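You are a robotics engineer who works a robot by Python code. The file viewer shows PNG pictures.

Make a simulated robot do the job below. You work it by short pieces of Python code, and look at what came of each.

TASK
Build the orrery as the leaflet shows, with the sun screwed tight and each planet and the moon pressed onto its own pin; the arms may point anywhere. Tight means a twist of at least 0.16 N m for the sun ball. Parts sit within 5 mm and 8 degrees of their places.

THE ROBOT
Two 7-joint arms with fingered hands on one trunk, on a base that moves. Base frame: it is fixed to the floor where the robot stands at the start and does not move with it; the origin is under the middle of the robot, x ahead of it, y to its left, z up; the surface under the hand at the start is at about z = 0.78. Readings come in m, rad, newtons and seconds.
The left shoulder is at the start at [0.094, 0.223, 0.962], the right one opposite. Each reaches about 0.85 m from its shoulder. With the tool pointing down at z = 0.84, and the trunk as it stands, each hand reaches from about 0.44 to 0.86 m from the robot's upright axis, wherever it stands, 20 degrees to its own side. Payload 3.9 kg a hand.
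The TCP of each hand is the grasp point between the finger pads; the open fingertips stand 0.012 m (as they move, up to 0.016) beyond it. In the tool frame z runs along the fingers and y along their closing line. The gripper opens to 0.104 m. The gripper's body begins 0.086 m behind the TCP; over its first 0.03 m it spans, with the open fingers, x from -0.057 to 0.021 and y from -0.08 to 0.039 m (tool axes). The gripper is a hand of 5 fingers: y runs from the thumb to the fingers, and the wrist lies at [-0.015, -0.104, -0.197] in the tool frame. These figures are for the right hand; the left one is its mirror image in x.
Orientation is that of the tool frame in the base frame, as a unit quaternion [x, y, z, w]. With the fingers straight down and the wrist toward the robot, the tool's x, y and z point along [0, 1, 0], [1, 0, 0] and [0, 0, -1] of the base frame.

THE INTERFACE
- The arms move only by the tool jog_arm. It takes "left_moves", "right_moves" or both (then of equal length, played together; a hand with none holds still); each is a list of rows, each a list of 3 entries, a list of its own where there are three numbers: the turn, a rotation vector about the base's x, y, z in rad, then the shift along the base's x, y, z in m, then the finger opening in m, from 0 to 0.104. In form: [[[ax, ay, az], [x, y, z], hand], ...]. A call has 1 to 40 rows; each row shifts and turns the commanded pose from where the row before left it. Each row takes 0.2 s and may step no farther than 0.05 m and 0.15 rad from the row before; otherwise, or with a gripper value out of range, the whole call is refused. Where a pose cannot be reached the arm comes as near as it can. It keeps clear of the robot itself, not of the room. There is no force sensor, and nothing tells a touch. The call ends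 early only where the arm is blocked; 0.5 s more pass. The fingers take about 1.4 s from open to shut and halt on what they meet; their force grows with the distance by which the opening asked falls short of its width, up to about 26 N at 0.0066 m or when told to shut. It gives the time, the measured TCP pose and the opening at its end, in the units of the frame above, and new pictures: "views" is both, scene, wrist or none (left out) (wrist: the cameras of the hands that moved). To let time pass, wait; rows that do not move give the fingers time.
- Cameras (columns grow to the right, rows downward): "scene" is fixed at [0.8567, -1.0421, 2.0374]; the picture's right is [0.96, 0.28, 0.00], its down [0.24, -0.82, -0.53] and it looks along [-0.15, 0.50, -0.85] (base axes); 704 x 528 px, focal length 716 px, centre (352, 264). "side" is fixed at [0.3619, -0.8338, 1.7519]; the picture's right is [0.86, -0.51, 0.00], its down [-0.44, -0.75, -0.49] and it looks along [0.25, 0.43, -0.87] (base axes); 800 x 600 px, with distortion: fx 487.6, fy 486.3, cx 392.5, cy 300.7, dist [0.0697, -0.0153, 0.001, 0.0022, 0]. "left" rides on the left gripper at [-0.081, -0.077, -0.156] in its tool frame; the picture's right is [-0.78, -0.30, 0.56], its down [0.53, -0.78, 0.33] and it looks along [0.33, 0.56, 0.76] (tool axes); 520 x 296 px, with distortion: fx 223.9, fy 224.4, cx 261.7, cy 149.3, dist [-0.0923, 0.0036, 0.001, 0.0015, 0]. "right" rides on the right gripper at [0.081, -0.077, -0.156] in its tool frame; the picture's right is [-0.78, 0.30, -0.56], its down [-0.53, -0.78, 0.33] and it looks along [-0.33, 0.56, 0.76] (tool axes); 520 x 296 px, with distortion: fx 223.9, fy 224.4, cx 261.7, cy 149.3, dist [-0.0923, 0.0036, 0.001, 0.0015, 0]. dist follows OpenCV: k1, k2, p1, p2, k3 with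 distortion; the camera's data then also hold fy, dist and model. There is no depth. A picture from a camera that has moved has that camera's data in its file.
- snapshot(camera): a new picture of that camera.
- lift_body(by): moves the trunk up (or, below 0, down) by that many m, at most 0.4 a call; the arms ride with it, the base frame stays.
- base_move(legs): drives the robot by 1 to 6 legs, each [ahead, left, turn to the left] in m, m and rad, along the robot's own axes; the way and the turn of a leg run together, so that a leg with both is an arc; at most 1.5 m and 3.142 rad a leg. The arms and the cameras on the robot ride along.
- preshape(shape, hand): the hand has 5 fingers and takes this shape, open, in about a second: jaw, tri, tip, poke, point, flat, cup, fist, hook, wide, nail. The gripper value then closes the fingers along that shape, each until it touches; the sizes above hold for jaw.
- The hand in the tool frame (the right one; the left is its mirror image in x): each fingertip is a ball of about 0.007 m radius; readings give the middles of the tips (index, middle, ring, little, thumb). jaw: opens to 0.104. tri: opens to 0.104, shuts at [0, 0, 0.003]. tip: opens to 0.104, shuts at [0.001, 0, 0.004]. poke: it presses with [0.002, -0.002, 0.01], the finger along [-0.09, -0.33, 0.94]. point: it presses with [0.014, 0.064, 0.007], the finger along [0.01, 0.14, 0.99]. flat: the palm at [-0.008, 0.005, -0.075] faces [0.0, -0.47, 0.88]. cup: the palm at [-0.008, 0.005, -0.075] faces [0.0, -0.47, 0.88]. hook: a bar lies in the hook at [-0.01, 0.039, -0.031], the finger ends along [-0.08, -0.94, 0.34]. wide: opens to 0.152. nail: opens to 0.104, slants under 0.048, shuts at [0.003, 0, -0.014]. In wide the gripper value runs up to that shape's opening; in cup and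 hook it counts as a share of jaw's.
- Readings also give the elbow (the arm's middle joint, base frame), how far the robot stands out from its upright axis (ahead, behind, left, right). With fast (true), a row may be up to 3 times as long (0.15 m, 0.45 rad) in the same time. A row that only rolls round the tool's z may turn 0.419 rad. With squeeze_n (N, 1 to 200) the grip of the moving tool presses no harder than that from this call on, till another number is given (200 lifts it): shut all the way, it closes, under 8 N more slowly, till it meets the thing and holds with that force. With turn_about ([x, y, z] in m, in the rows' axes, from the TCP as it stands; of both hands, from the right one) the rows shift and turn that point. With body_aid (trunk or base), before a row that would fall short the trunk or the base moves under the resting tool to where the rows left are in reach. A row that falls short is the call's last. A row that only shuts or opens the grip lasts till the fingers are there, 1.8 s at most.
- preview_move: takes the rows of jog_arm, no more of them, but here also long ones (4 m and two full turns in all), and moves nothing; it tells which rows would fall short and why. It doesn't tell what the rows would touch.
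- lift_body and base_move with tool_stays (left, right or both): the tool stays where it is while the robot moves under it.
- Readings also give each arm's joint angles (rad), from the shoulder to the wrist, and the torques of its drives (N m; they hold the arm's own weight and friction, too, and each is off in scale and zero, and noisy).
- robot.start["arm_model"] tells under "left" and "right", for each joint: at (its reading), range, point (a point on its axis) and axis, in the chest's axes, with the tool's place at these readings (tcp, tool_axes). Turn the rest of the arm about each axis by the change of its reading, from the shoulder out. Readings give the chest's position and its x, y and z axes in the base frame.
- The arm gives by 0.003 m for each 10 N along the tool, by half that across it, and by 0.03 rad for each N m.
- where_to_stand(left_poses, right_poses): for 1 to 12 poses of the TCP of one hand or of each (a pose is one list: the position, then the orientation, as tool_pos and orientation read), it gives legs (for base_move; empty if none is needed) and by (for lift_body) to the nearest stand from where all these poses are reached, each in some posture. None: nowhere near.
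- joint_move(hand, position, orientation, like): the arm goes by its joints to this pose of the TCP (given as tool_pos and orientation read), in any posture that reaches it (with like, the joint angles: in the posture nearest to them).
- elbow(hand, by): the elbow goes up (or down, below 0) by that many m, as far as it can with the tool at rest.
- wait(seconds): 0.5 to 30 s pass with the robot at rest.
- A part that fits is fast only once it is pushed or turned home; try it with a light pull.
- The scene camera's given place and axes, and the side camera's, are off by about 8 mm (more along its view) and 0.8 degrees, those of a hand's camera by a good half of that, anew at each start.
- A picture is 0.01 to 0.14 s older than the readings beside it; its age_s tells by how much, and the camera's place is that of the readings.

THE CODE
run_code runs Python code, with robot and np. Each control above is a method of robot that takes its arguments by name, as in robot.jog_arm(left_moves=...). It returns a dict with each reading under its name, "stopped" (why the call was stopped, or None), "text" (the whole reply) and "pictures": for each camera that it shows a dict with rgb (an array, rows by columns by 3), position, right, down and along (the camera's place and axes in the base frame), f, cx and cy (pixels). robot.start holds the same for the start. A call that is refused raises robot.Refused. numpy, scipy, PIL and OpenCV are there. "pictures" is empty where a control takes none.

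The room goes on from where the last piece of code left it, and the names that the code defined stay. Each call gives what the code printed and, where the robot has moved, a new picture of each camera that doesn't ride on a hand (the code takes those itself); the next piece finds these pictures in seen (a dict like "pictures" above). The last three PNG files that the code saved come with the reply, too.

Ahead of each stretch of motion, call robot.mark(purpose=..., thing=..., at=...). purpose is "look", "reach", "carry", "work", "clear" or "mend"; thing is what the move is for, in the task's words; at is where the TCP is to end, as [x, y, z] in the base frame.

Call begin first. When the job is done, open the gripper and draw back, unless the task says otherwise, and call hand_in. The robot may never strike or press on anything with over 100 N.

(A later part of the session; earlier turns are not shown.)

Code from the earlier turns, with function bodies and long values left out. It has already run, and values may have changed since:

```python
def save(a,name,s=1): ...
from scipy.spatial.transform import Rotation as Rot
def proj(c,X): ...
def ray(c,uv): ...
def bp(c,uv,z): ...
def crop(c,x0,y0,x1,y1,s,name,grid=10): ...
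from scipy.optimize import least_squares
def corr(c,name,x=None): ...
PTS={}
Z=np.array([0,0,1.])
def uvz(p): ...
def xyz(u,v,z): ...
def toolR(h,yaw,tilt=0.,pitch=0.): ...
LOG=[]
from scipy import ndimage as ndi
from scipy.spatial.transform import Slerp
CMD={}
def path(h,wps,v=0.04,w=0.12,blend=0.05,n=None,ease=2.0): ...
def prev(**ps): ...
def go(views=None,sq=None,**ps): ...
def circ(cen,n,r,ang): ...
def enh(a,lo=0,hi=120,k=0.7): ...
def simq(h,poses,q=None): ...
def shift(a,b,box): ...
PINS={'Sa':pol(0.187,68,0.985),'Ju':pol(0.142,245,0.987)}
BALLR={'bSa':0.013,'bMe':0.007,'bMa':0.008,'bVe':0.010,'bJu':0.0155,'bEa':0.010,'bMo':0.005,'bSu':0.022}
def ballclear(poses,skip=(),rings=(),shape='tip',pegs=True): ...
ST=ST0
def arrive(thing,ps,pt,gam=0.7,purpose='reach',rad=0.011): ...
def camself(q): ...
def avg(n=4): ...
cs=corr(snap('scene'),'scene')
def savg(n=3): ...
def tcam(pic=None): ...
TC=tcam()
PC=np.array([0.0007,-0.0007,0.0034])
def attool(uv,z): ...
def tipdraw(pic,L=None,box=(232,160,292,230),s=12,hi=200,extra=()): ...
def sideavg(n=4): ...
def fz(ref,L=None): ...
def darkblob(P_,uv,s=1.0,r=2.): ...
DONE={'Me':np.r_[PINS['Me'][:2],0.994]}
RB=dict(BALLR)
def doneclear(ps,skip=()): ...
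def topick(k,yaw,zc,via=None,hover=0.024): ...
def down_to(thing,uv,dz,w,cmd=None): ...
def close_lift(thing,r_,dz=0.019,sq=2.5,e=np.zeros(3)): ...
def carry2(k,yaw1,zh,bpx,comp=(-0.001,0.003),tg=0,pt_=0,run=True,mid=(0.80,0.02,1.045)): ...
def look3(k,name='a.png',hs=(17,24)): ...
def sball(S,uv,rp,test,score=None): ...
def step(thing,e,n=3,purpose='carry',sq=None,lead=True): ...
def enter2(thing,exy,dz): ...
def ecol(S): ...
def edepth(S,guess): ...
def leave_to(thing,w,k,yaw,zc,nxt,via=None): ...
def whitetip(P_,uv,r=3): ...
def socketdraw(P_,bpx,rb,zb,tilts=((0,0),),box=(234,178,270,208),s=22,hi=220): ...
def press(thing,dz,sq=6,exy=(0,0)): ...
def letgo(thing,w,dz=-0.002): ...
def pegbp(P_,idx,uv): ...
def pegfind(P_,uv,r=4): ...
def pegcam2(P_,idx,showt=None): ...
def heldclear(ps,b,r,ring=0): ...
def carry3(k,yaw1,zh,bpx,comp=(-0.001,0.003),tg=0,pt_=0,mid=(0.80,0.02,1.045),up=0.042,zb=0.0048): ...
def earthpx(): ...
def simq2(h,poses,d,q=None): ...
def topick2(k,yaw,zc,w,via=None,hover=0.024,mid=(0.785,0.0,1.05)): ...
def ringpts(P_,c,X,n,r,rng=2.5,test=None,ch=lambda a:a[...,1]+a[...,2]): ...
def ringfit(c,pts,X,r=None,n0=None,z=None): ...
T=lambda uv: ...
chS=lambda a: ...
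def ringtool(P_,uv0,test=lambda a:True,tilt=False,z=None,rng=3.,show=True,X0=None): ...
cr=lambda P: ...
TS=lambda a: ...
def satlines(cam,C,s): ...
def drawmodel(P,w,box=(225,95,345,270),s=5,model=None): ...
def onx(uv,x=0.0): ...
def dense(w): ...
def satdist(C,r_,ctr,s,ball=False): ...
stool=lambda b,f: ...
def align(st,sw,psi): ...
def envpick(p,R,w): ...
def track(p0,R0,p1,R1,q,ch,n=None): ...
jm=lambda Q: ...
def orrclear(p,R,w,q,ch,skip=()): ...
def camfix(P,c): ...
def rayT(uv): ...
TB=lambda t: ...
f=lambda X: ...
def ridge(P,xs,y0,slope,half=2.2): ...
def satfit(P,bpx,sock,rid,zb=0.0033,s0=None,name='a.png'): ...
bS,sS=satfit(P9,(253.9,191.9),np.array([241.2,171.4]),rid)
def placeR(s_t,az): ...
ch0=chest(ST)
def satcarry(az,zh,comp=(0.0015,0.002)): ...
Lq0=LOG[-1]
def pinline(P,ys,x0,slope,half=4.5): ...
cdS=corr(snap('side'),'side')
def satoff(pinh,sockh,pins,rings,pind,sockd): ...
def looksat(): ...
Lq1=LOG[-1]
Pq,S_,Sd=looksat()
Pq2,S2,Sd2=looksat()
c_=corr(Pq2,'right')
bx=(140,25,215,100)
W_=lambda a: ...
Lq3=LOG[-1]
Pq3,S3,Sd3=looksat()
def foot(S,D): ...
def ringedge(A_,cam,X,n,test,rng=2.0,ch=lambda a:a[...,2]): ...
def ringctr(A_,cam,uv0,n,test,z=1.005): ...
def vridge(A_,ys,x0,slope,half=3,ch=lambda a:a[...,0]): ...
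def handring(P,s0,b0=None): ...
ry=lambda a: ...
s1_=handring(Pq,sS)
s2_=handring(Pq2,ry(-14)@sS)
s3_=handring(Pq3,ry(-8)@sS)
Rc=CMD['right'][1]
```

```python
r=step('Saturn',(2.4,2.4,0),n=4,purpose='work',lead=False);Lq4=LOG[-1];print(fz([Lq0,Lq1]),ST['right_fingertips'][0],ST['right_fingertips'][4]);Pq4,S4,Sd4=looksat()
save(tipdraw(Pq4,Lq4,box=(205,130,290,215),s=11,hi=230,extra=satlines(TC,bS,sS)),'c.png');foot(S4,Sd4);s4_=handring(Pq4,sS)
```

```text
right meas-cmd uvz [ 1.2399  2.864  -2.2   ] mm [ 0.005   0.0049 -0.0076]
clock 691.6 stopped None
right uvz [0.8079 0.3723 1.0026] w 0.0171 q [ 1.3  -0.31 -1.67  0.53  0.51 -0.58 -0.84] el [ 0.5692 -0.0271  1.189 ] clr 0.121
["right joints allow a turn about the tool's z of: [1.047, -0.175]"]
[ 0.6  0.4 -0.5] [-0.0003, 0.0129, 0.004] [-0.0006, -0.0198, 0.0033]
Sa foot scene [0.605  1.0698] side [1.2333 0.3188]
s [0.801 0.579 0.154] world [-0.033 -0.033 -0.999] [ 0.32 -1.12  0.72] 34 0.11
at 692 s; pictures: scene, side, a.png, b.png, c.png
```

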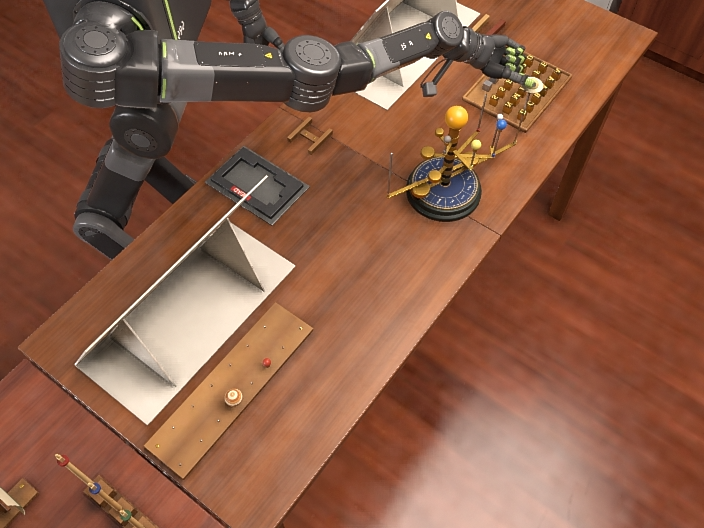

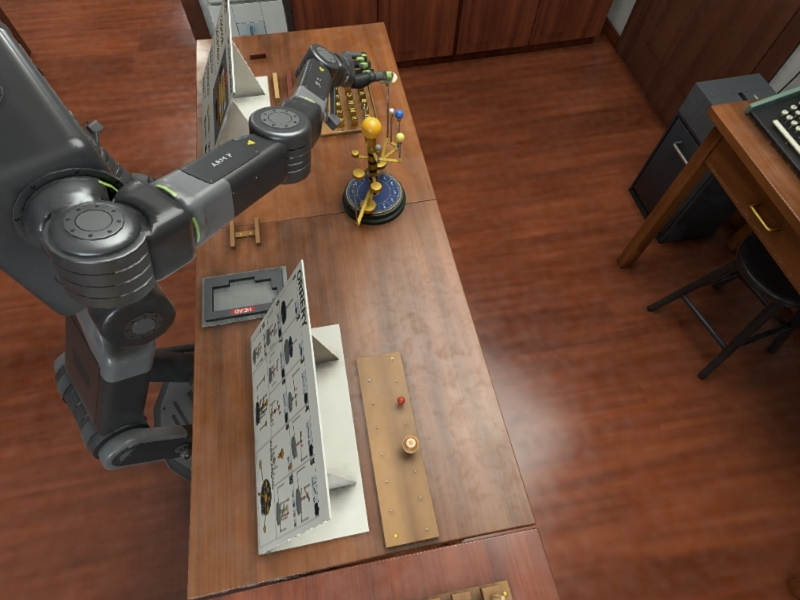

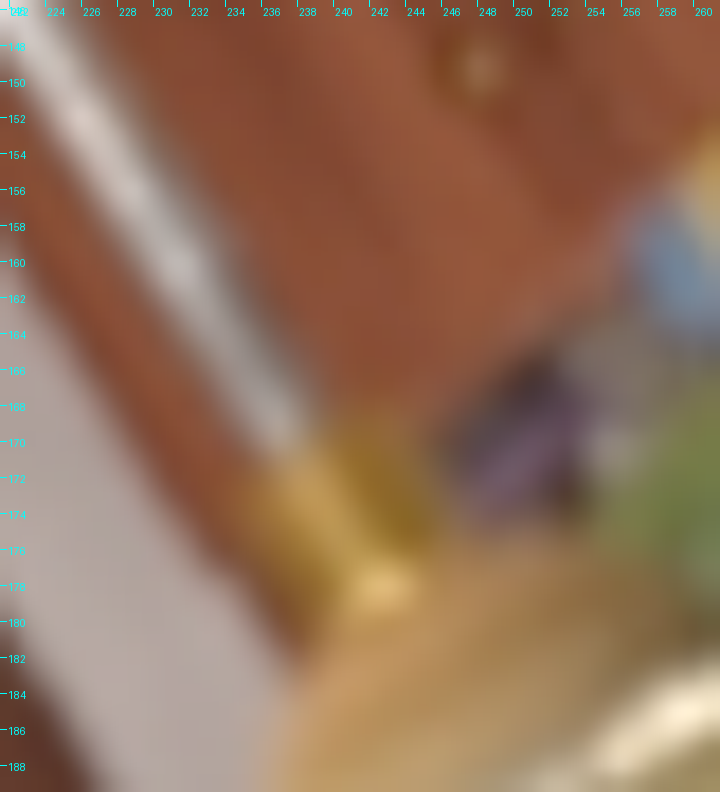

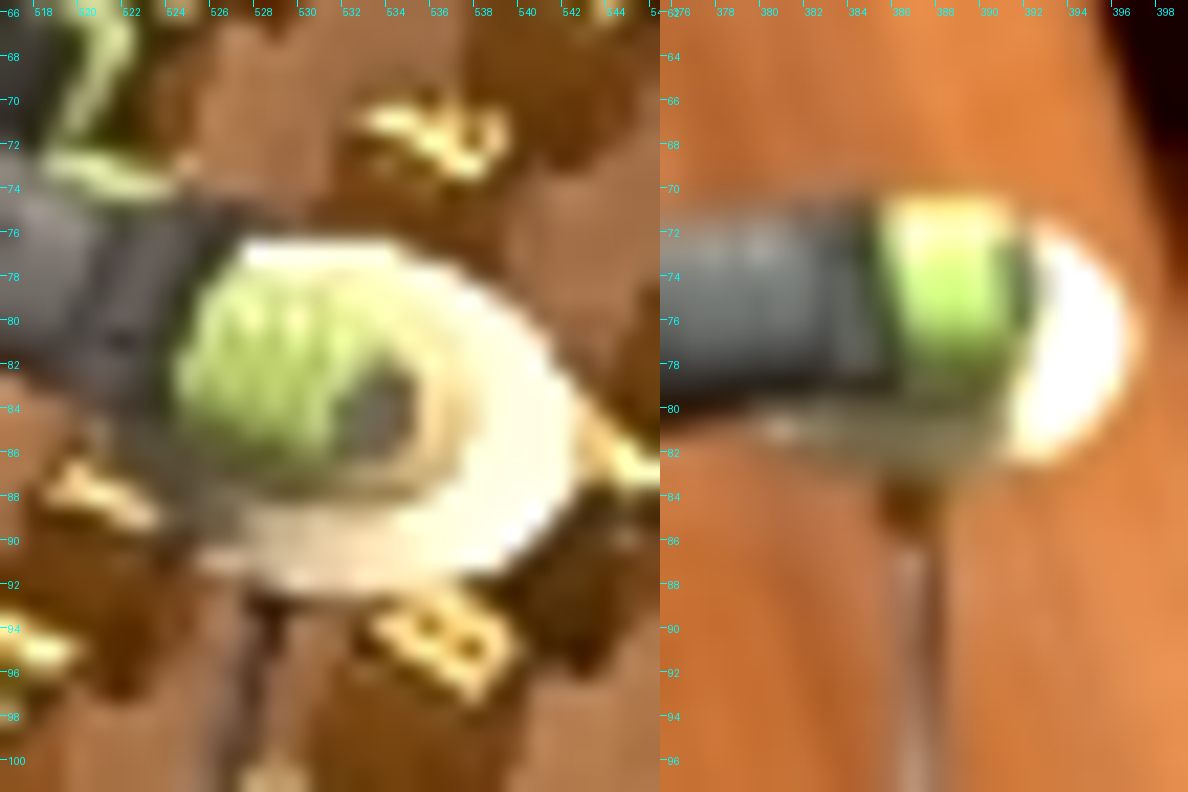

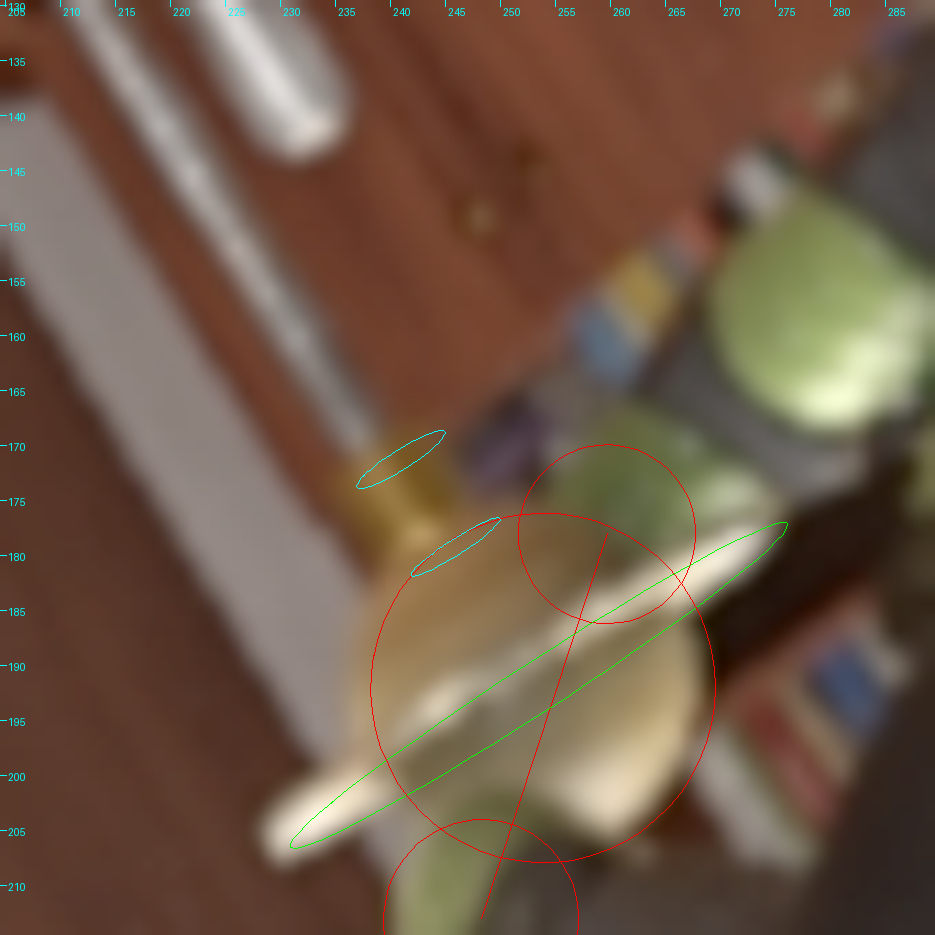

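```python
r=press('Saturn',6.0,sq=5,exy=(0.3,1.2));Lq5=LOG[-1];print(fz([Lq0,Lq1]),ST['right_fingertips'][0],ST['right_fingertips'][4]);Pq5,S5,Sd5=looksat()
save(tipdraw(Pq5,Lq5,box=(205,130,290,215),s=11,hi=230,extra=satlines(TC,bS,sS)),'c.png');foot(S5,Sd5);s5_=handring(Pq5,sS)
print('base',shift(W_(S_),W_(S5),(410,195,480,222)),'sun',shift(W_(S_),W_(S5),(444,104,470,130)))
```

```text
right meas-cmd uvz [ 0.2304  2.1504 -1.3   ] mm [ 0.0093  0.0041 -0.0043]
clock 692.5 stopped None
right uvz [0.8072 0.3728 0.9975] w 0.0159 q [ 1.28 -0.33 -1.67  0.49  0.5  -0.56 -0.85] el [ 0.5647 -0.0254  1.1872] clr 0.121
["right joints allow a turn about the tool's z of: [1.047, 0.0]"]
[-0.3 -0.3  2.8] [0.0005, 0.0131, 0.0038] [-0.0007, -0.0181, 0.0029]
Sa foot scene [0.3438 1.6988] side [0.7947 1.0432]
s [0.795 0.584 0.166] world [-0.023 -0.022 -0.999] [ 0.32 -0.71  0.41] 37 0.15
base [ 0.0099 -0.0409] sun [0.0117 0.0219]
at 693 s; pictures: scene, side, a.png, b.png, c.png
```

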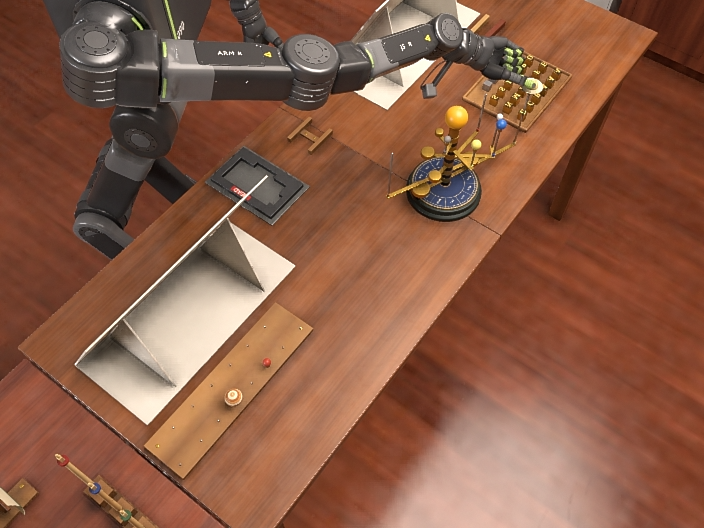

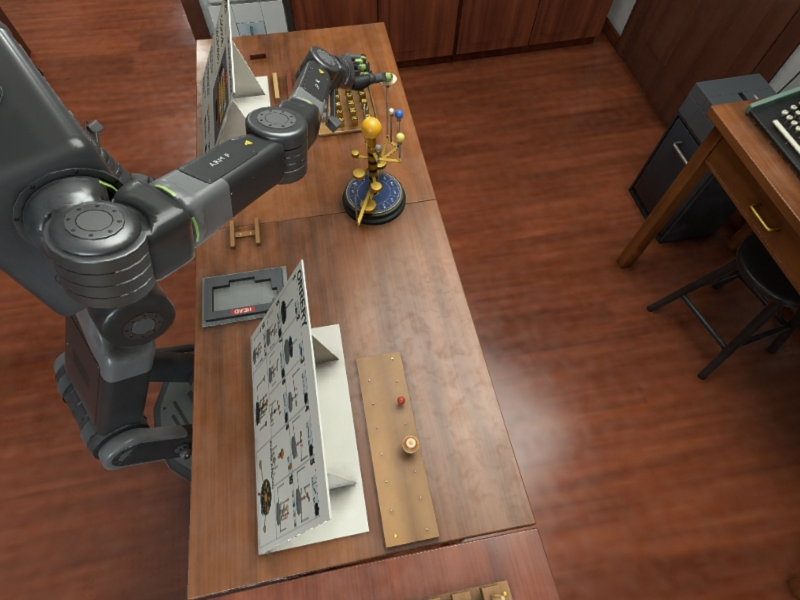

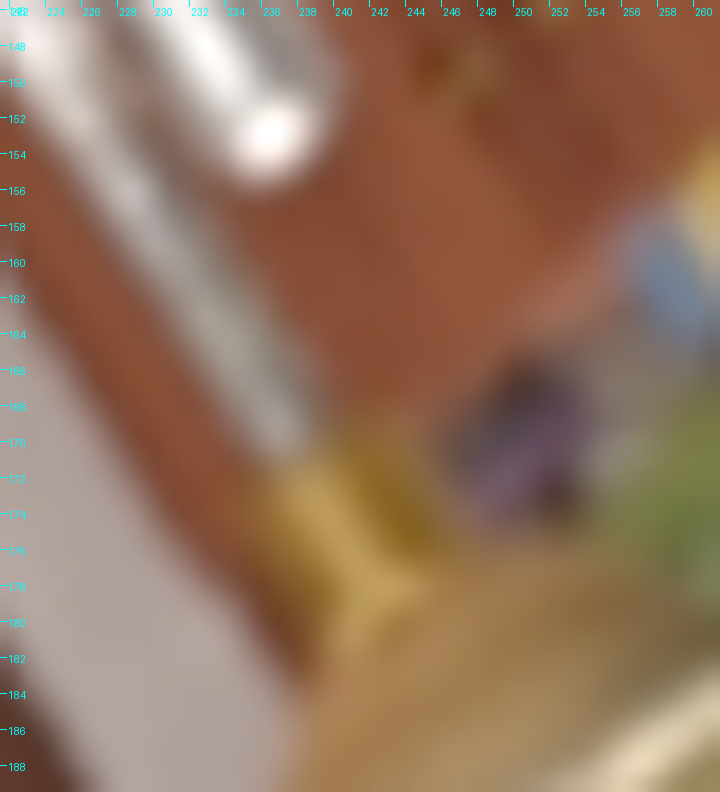

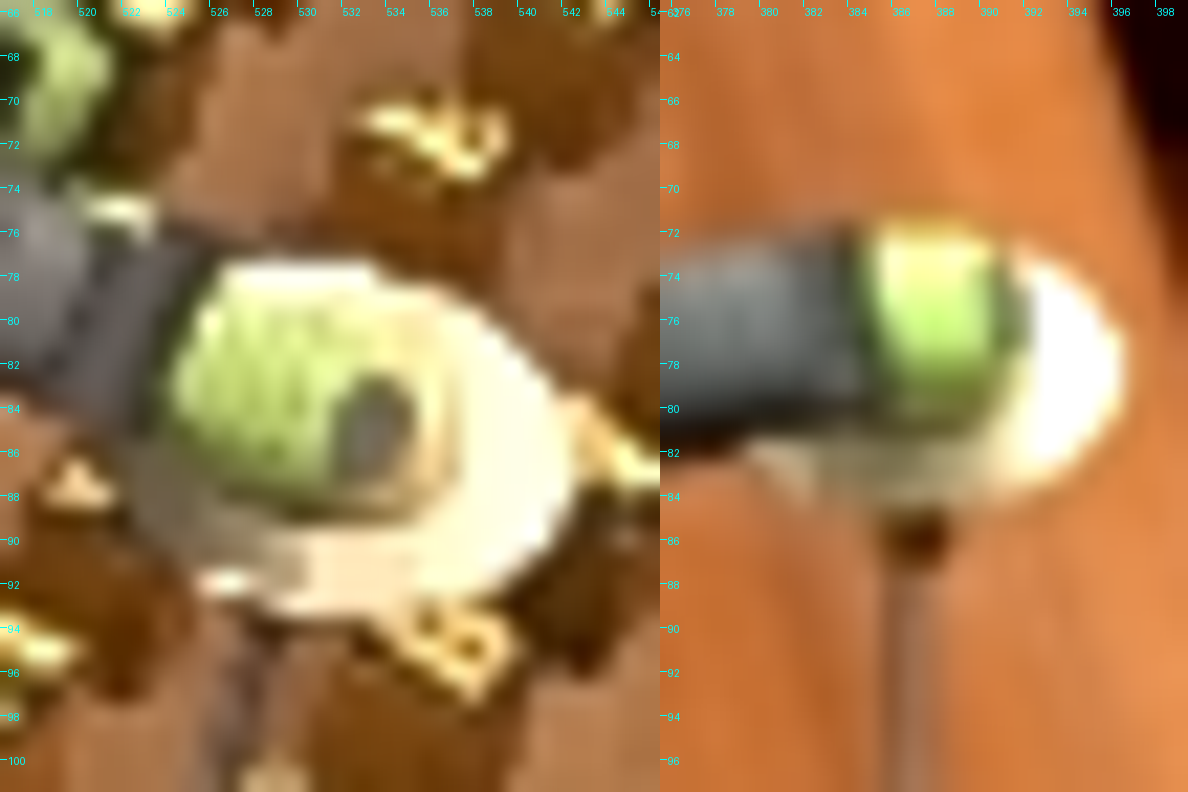

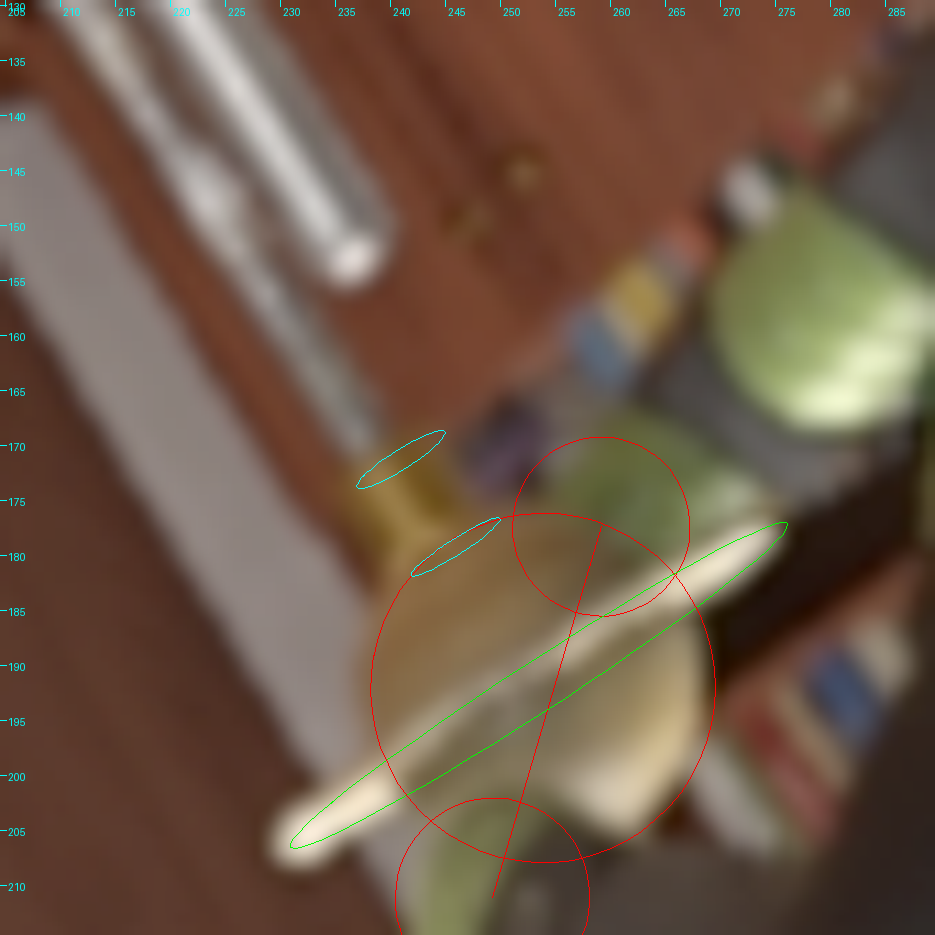

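```python
r=step('Saturn (light pull)',(-2.0,-4.5,9.5),n=5,purpose='work',sq=5,lead=False);Lq6=LOG[-1];print(fz([Lq0,Lq1]),ST['right_fingertips'][0],ST['right_fingertips'][4]);Pq6,S6,Sd6=looksat()
save(tipdraw(Pq6,Lq6,box=(205,130,290,215),s=11,hi=230,extra=satlines(TC,bS,sS)),'c.png');foot(S6,Sd6)
save(np.hstack([np.array(crop(enh(X,20,220),500,70,550,155,8,None,grid=10)) for X in (S_,S5,S6)]),'a.png')
```

```text
right meas-cmd uvz [ 1.5491  3.8475 -2.4   ] mm [ 0.0062  0.0058 -0.0065]
clock 693.9 stopped None
right uvz [0.8065 0.37   1.0059] w 0.016 q [ 1.3  -0.28 -1.67  0.59  0.49 -0.61 -0.82] el [ 0.5763 -0.0301  1.1881] clr 0.118
["right joints allow a turn about the tool's z of: [1.222, -0.175]"]
[-0.  -0.9 -2.9] [0.0005, 0.0131, 0.0038] [0.0006, -0.0175, 0.0033]
Sa foot scene [1.2489 0.1286] side [ 1.2676 -0.3863]
at 694 s; pictures: scene, side, b.png, c.png, a.png
```

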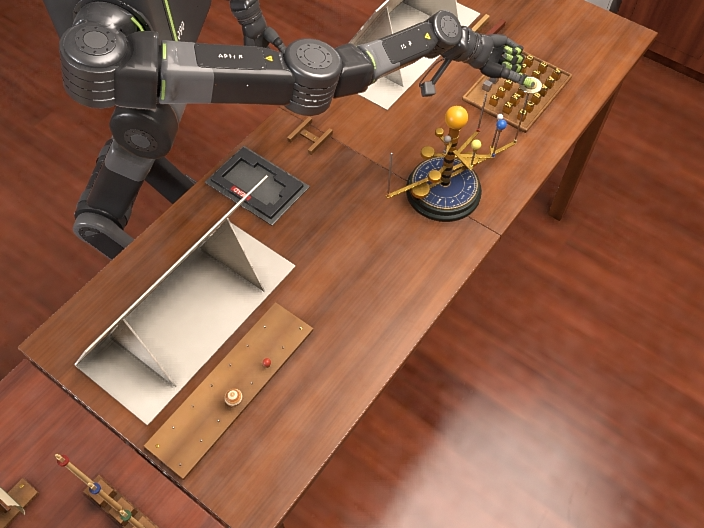

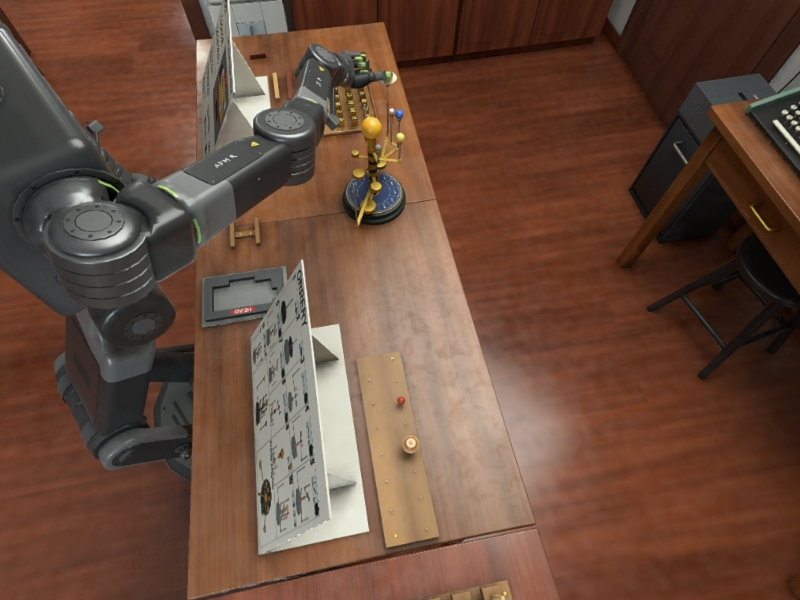

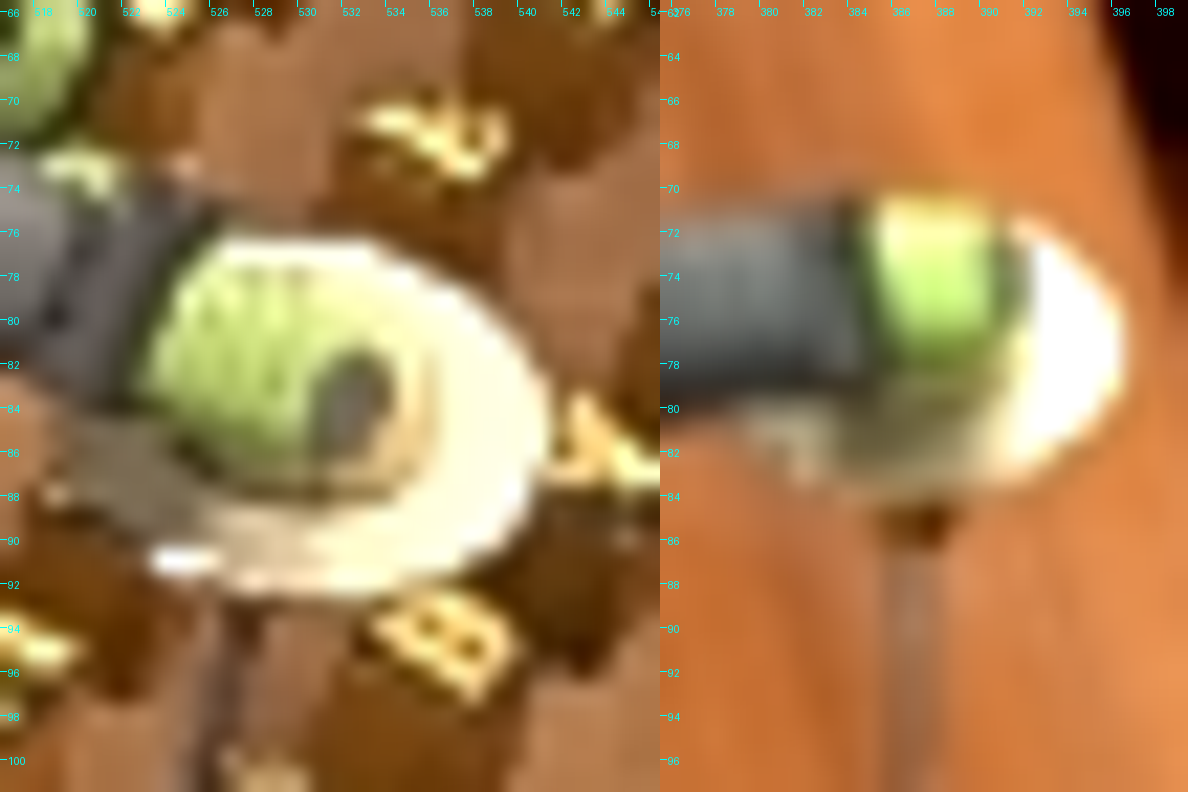

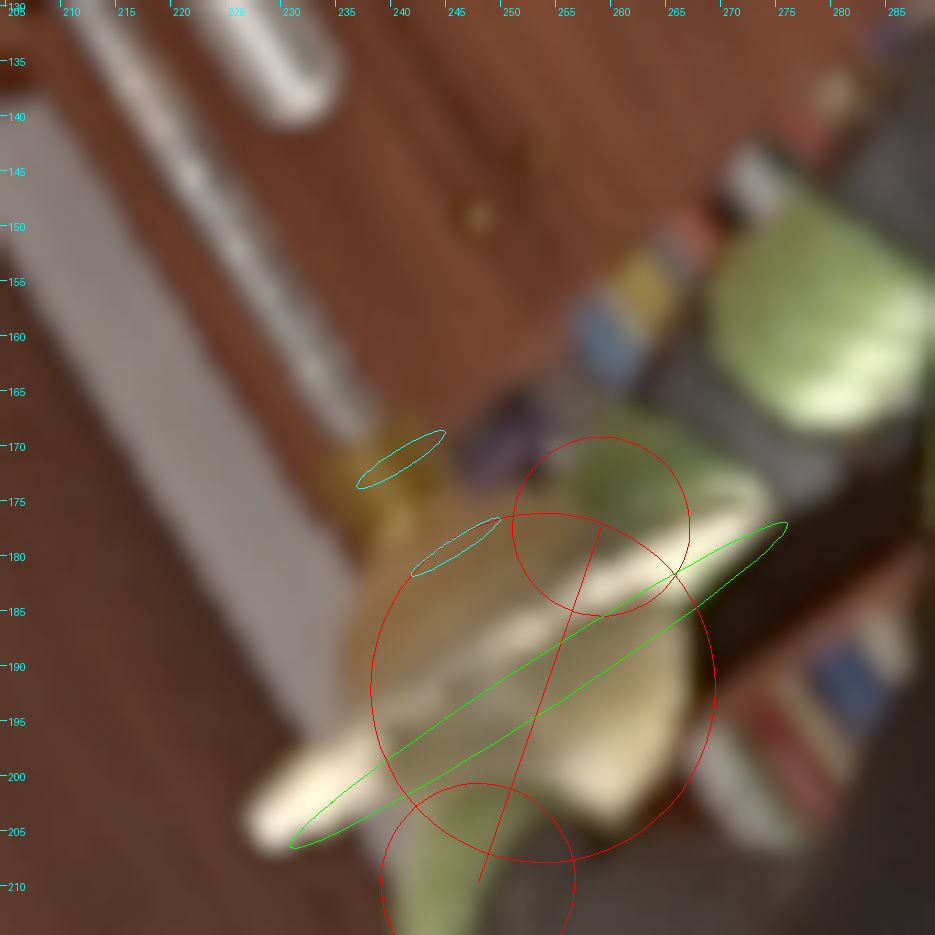

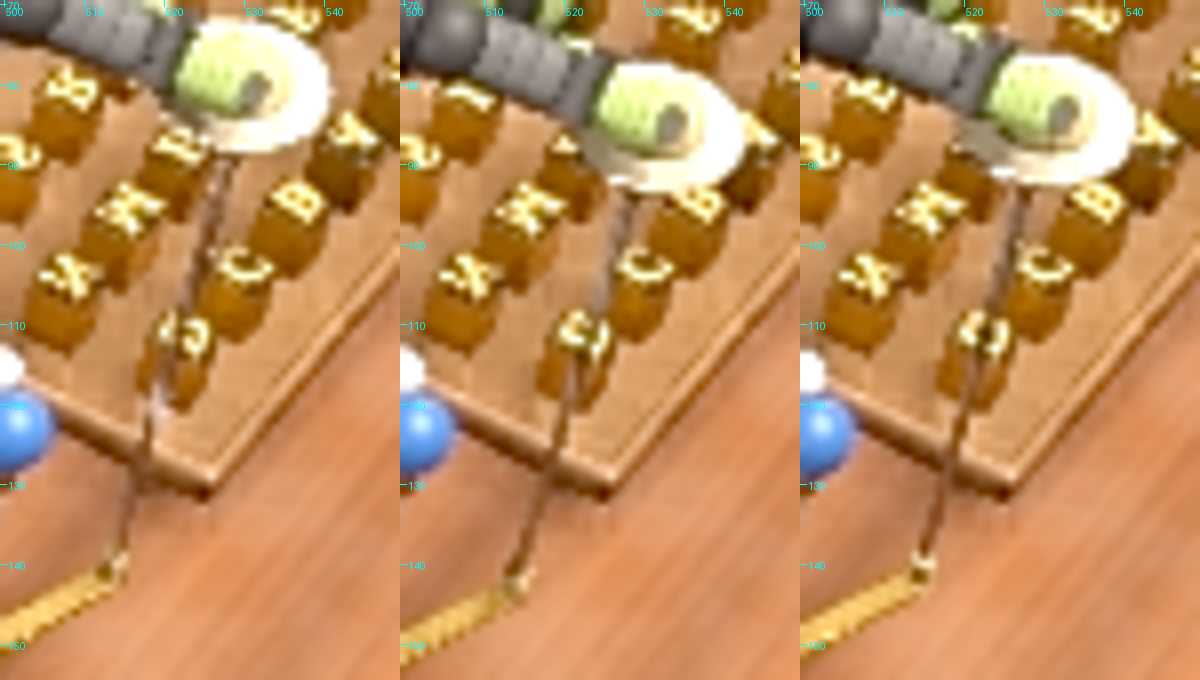

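```python
p0,Rc,_=CMD['right'];b6=attool(np.array([251.0,189.6]),0.004);Xs=p0+Rc@b6-[0,0,.0025];print(b6*1000)
DONE['Sa']=np.r_[(PINS['Sa']+xyz(.003,-.001,0))[:2],0.9997];BALLR.pop('bSa',None)
p1=Xs-Rc@np.array([0.0012,-0.0008,0.0033]);print(uvz(p1-p0)*1000)
rel=[(p0+(p1-p0)*.6,Rc,0.0),(p1,Rc,0.032),(p1,Rc,0.046)]+[(p1-Rc[:,2]*d,Rc,0.046) for d in (.005,.015,.028,.042)]
Q,cl=simq('right',rel)
for (p,R,w),q in zip(rel,Q):
    C,r_=dense(w if w else 0.02);print((satdist(p+C@R.T,r_,Xs,-Z,True)*1000).round(1),orrclear(p,R,w or .02,q,ch0,skip=('pSa','Sa')))
sv=CMD['right'];CMD['right']=list(rel[-1]);pr=rel[-1][0]
def tojup(yaw,hover=0.026):
    k='bJu';Rg=toolR('right',yaw,0,0);w=2*RB[k]+0.013;pg=np.r_[(PTS[k]-Rg@PC)[:2],0.805+RB[k]+hover]+xyz(0.001,-0.002,0)
    sl=Slerp([0,1],Rot.from_matrix([Rc,Rg]));f=lambda a:sl(a).as_matrix()
    wp=[(pr+xyz(-.006,0,.06),None,w),(xyz(0.785,0.25,1.11),f(.12),w),(xyz(0.80,0.04,1.085),f(.45),w),(xyz(0.775,-0.16,0.99),f(.78),w),(xyz(0.745,-0.35,0.92),f(.95),w),(pg+[0,0,.04],Rg,w),(pg,None,None)]
    ps=path('right',wp,v=0.042,w=0.13,blend=0.05,ease=2.5);Q,cl=simq('right',ps,simq('right',rel)[0][-1] if 0 else None)
    oc=[orrclear(p,R,w_,q,ch0) for (p,R,w_),q in zip(ps,Q)];sd=min(satdist(p+dense(w_)[0]@R.T,dense(w_)[1],Xs,-Z,True).min() for p,R,w_ in ps)
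    print(yaw,len(ps),'cl',cl.min().round(3),'oc',min(oc),'sat',round(sd,3),'q6',np.abs(Q[:,5]).min().round(2),'cam',min(camself(q) for q in Q).round(3),'jm',jm(Q).round(2),Q[-1].round(2),ballclear(ps));return ps
for yaw in (120,130,140): ps2=tojup(yaw)
ps2=tojup(135);CMD['right']=sv;prev(right=rel+ps2)
```

```text
[ 3.7541 -0.7732  4.    ]
[ 0.6268 -1.4202 -4.6458]
[ 0.8  5.8 -3.4] (0.02310119853182251, 'sun')
[4.9 9.3 1.7] (0.022515437016450344, 'sun')
[ 4.9 14.9  8.7] (0.022515437016450344, 'sun')
[ 8.6 16.   9.2] (0.026660148223246267, 'sun')
[10.1 20.5 12.5] (0.0346261994326106, 'pMa')
[14.6 29.2 20.2] (0.036598210982822496, 'pMa')
[23.8 40.7 30.9] (0.041061298047634094, 'pMa')
120 25 cl 0.08 oc (0.03600000000000003, 'table') sat 0.025 q6 0.82 cam 0.087 jm 0.23 [ 0.86  1.48 -1.63  1.21  2.47 -1.2  -2.32] (0.0194, 'bJu', 0, 24)
130 25 cl 0.085 oc (0.03600000000000003, 'table') sat 0.025 q6 0.82 cam 0.083 jm 0.23 [ 0.89  1.44 -1.63  1.19  2.37 -1.29 -2.4 ] (0.0195, 'bJu', 0, 24)
140 25 cl 0.087 oc (0.03600000000000003, 'table') sat 0.025 q6 0.82 cam 0.08 jm 0.23 [ 0.93  1.41 -1.64  1.17  2.28 -1.36 -2.48] (0.0195, 'bJu', 0, 24)
135 25 cl 0.086 oc (0.03600000000000003, 'table') sat 0.025 q6 0.82 cam 0.081 jm 0.23 [ 0.91  1.43 -1.64  1.18  2.32 -1.33 -2.44] (0.0195, 'bJu', 0, 24)
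every row is in reach
right fingertips at the last pose, as now bent (base frame): [[0.511, -0.645, 0.841], [0.527, -0.656, 0.902], [0.542, -0.651, 0.908], [0.553, -0.648, 0.914], [0.524, -0.674, 0.842]]
at 694 s; pictures: scene, side
```

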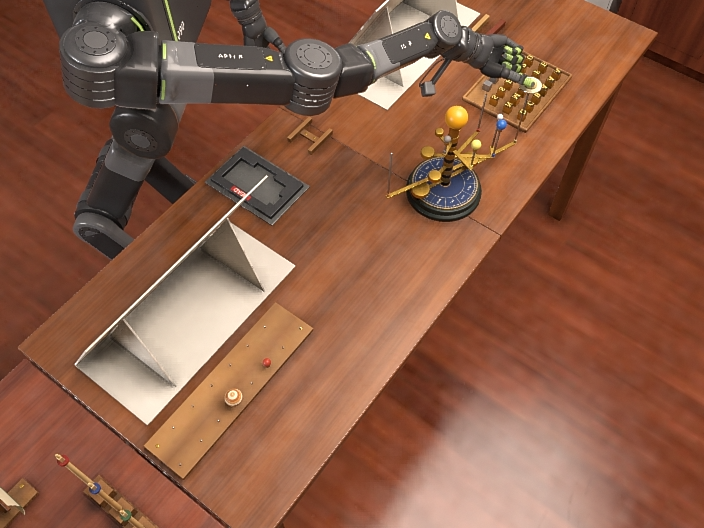

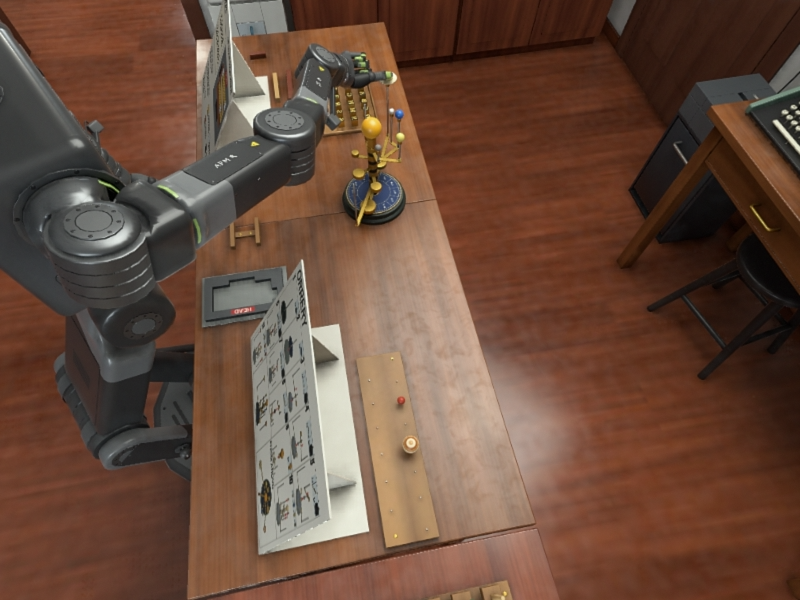

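```python
robot.mark(purpose='clear',thing='Saturn',at=rel[-1][0].tolist())
r=go(right=rel,sq=2.5);Pz=avg(12);save(np.array(crop(enh(Pz['rgb'].astype(float),0,200),20,60,300,270,5,None,grid=20)),'a.png')
S7=savg(12);Sd7=sideavg(12);foot(S7,Sd7)
save(np.hstack([np.array(crop(enh(S7,20,240),490,70,550,155,9,None,grid=10)),np.array(crop(enh(Sd7,20,220),355,62,415,147,9,None,grid=10))]),'b.png')
```

```text
right meas-cmd uvz [-0.3849  2.7227 -0.9623] mm [ 0.0058  0.0033 -0.0041]
clock 696.7 stopped None
right uvz [0.7651 0.3582 1.0108] w 0.0464 q [ 1.28 -0.19 -1.63  0.89  0.36 -0.81 -0.71] el [ 0.5987 -0.0534  1.1816] clr 0.102
["right joints allow a turn about the tool's z of: [1.396, -0.349]"]
Sa foot scene [0.5628 1.1628] side [1.3361 0.2569]
at 697 s; pictures: scene, side, a.png, b.png
```

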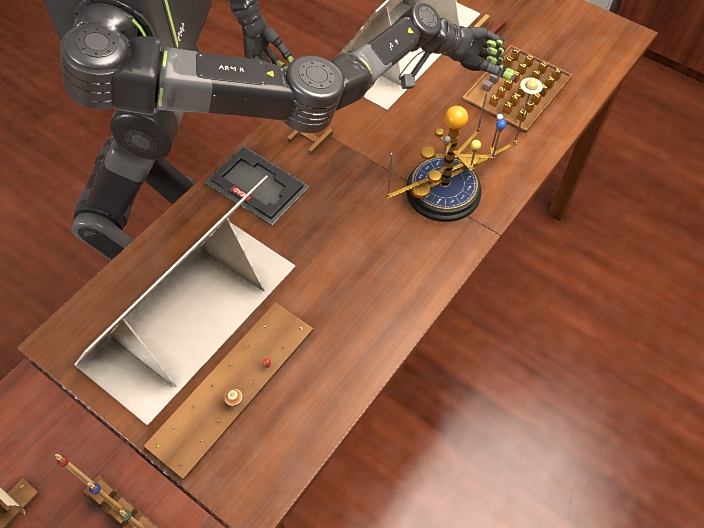

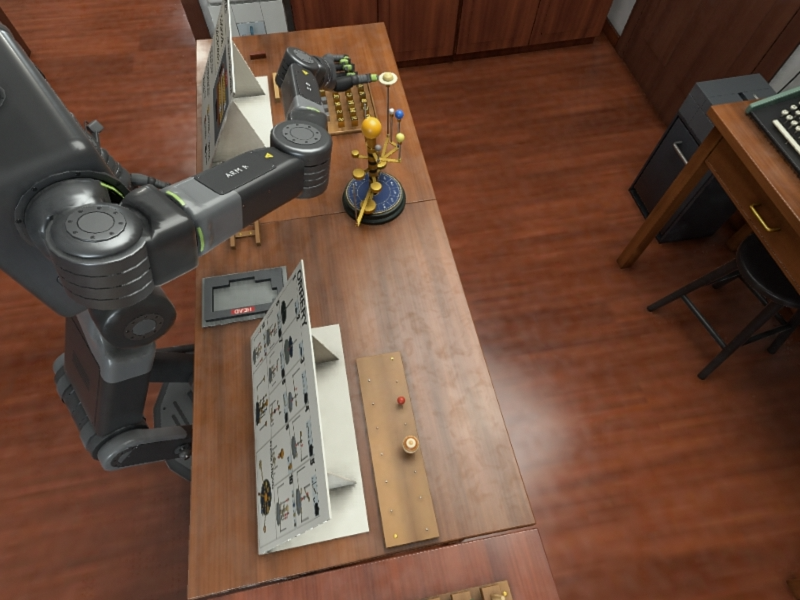

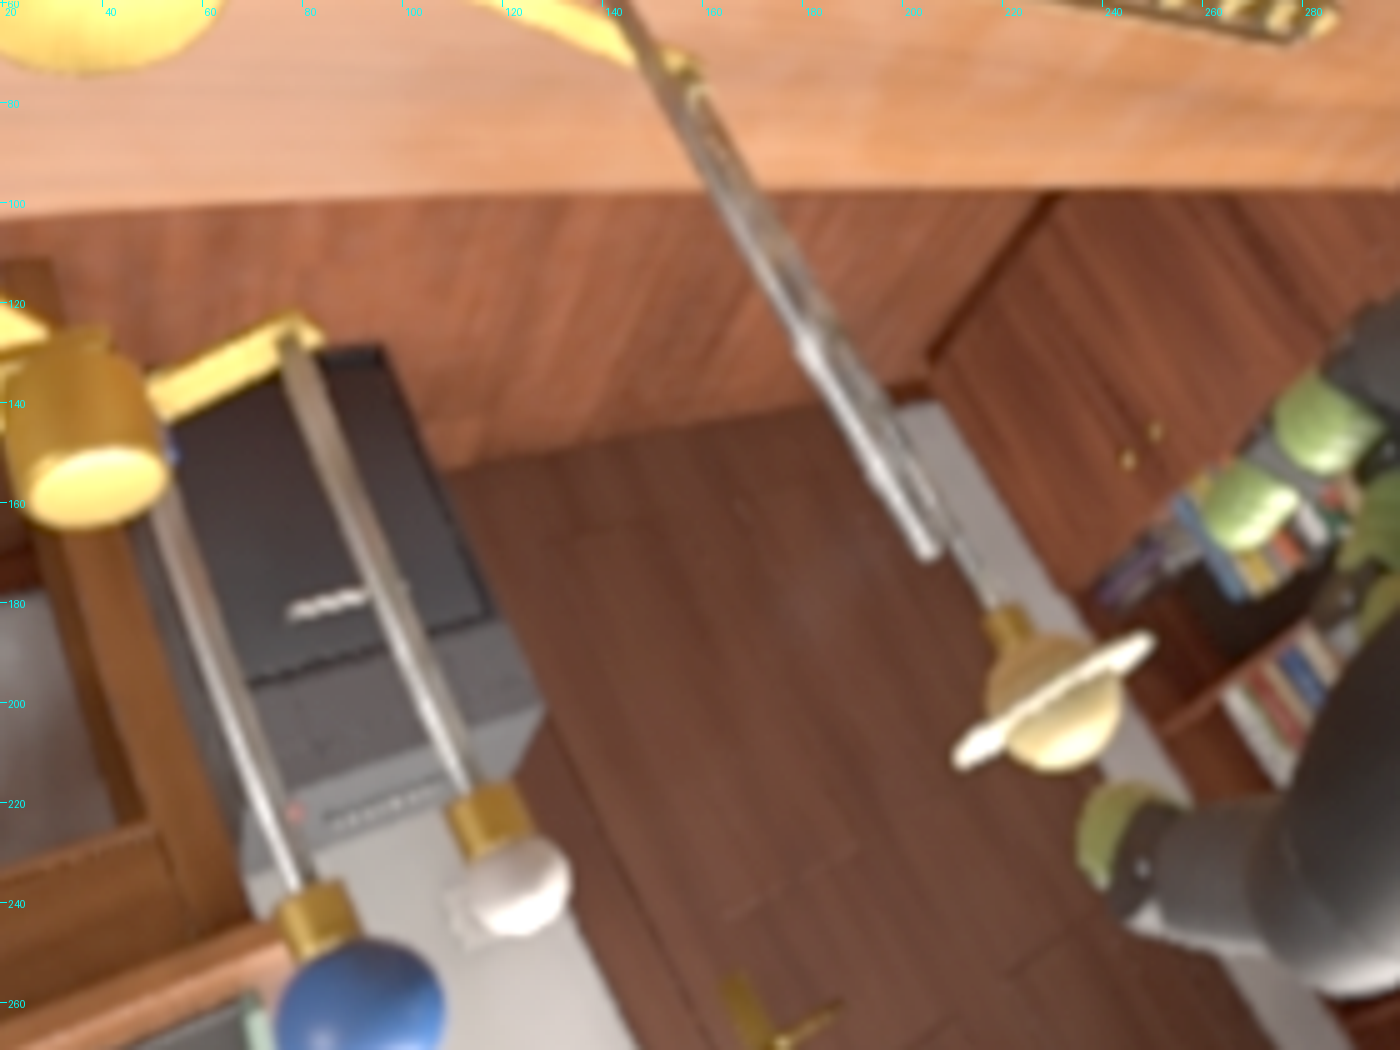

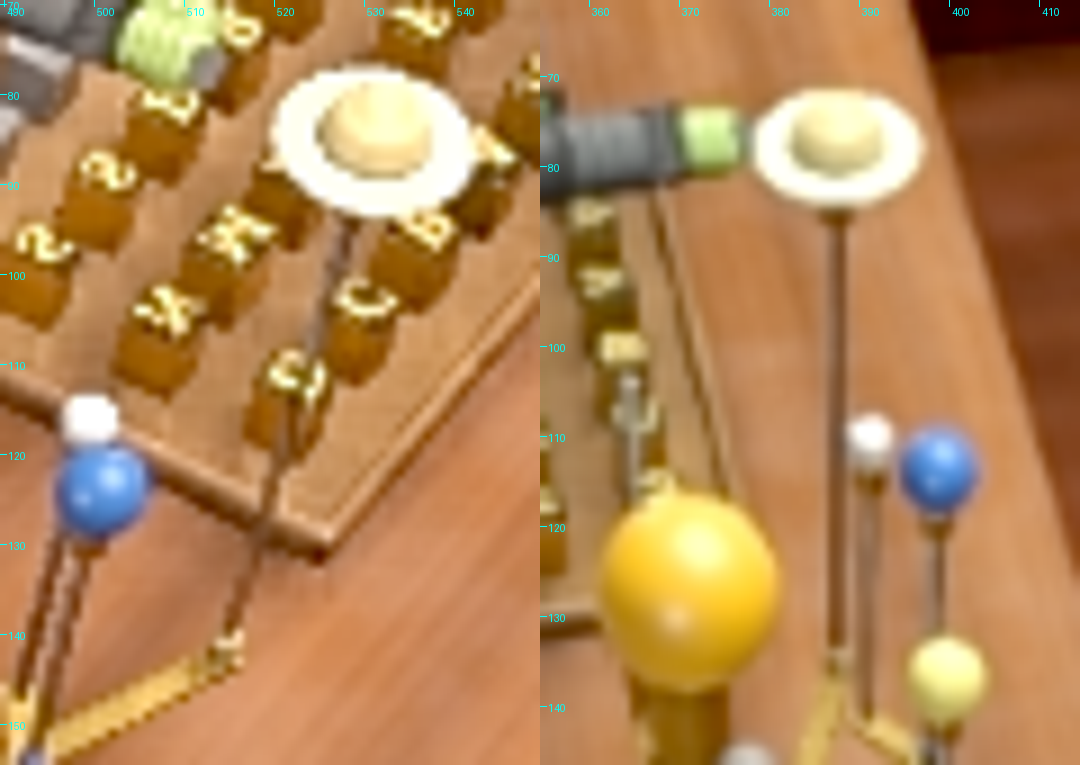

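```python
cz=corr(Pz,'right')
def height(c,uv,xy):
    d=np.array(ray(c,np.array(uv,float))).ravel();o=c['position'];t=(xy-o[:2])@d[:2]/(d[:2]@d[:2]);X=o+d*t;return X[2].round(4),(np.linalg.norm(X[:2]-xy)*1000).round(1)
print('Mars pin top',height(cz,(205.7,170.6),PINS['Ma'][:2]),'Saturn mouth',height(cz,(219.6,181.6),DONE['Sa'][:2]),'Moon mouth',height(cz,(115,218.8),PINS['Mo'][:2]),'Earth mouth',height(cz,(80.5,238.5),(PINS['Ea']+xyz(.002,-.0008,0))[:2]))
pic=arrive('Jupiter',ps2,PTS['bJu'],rad=0.0155)
```

```text
Mars pin top (0.9865, 3.0) Saturn mouth (0.9787, 4.4) Moon mouth (0.9778, 3.4) Earth mouth (0.9777, 2.2)
25 cl 0.084 minq6 0.84 [ 0.83  1.43 -1.53  1.19  2.3  -1.34 -2.43]
right meas-cmd uvz [1.0552 1.8157 1.    ] mm [-0.0028  0.0006 -0.0085]
clock 702.9 stopped None
right uvz [ 0.7117 -0.4408  0.8475] w 0.0452 q [ 0.76  1.45 -1.44  1.23  2.28 -1.33 -2.39] el [ 0.5556 -0.5338  1.2281] clr 0.083
["right joints allow a turn about the tool's z of: [2.094, -1.222]"]
[-0.15  0.23 -0.17  0.52 -0.28  0.27 -0.15] tcp2 [ 0.7114 -0.4413  0.8467]
at 703 s; pictures: scene, side, a.png, b.png
```

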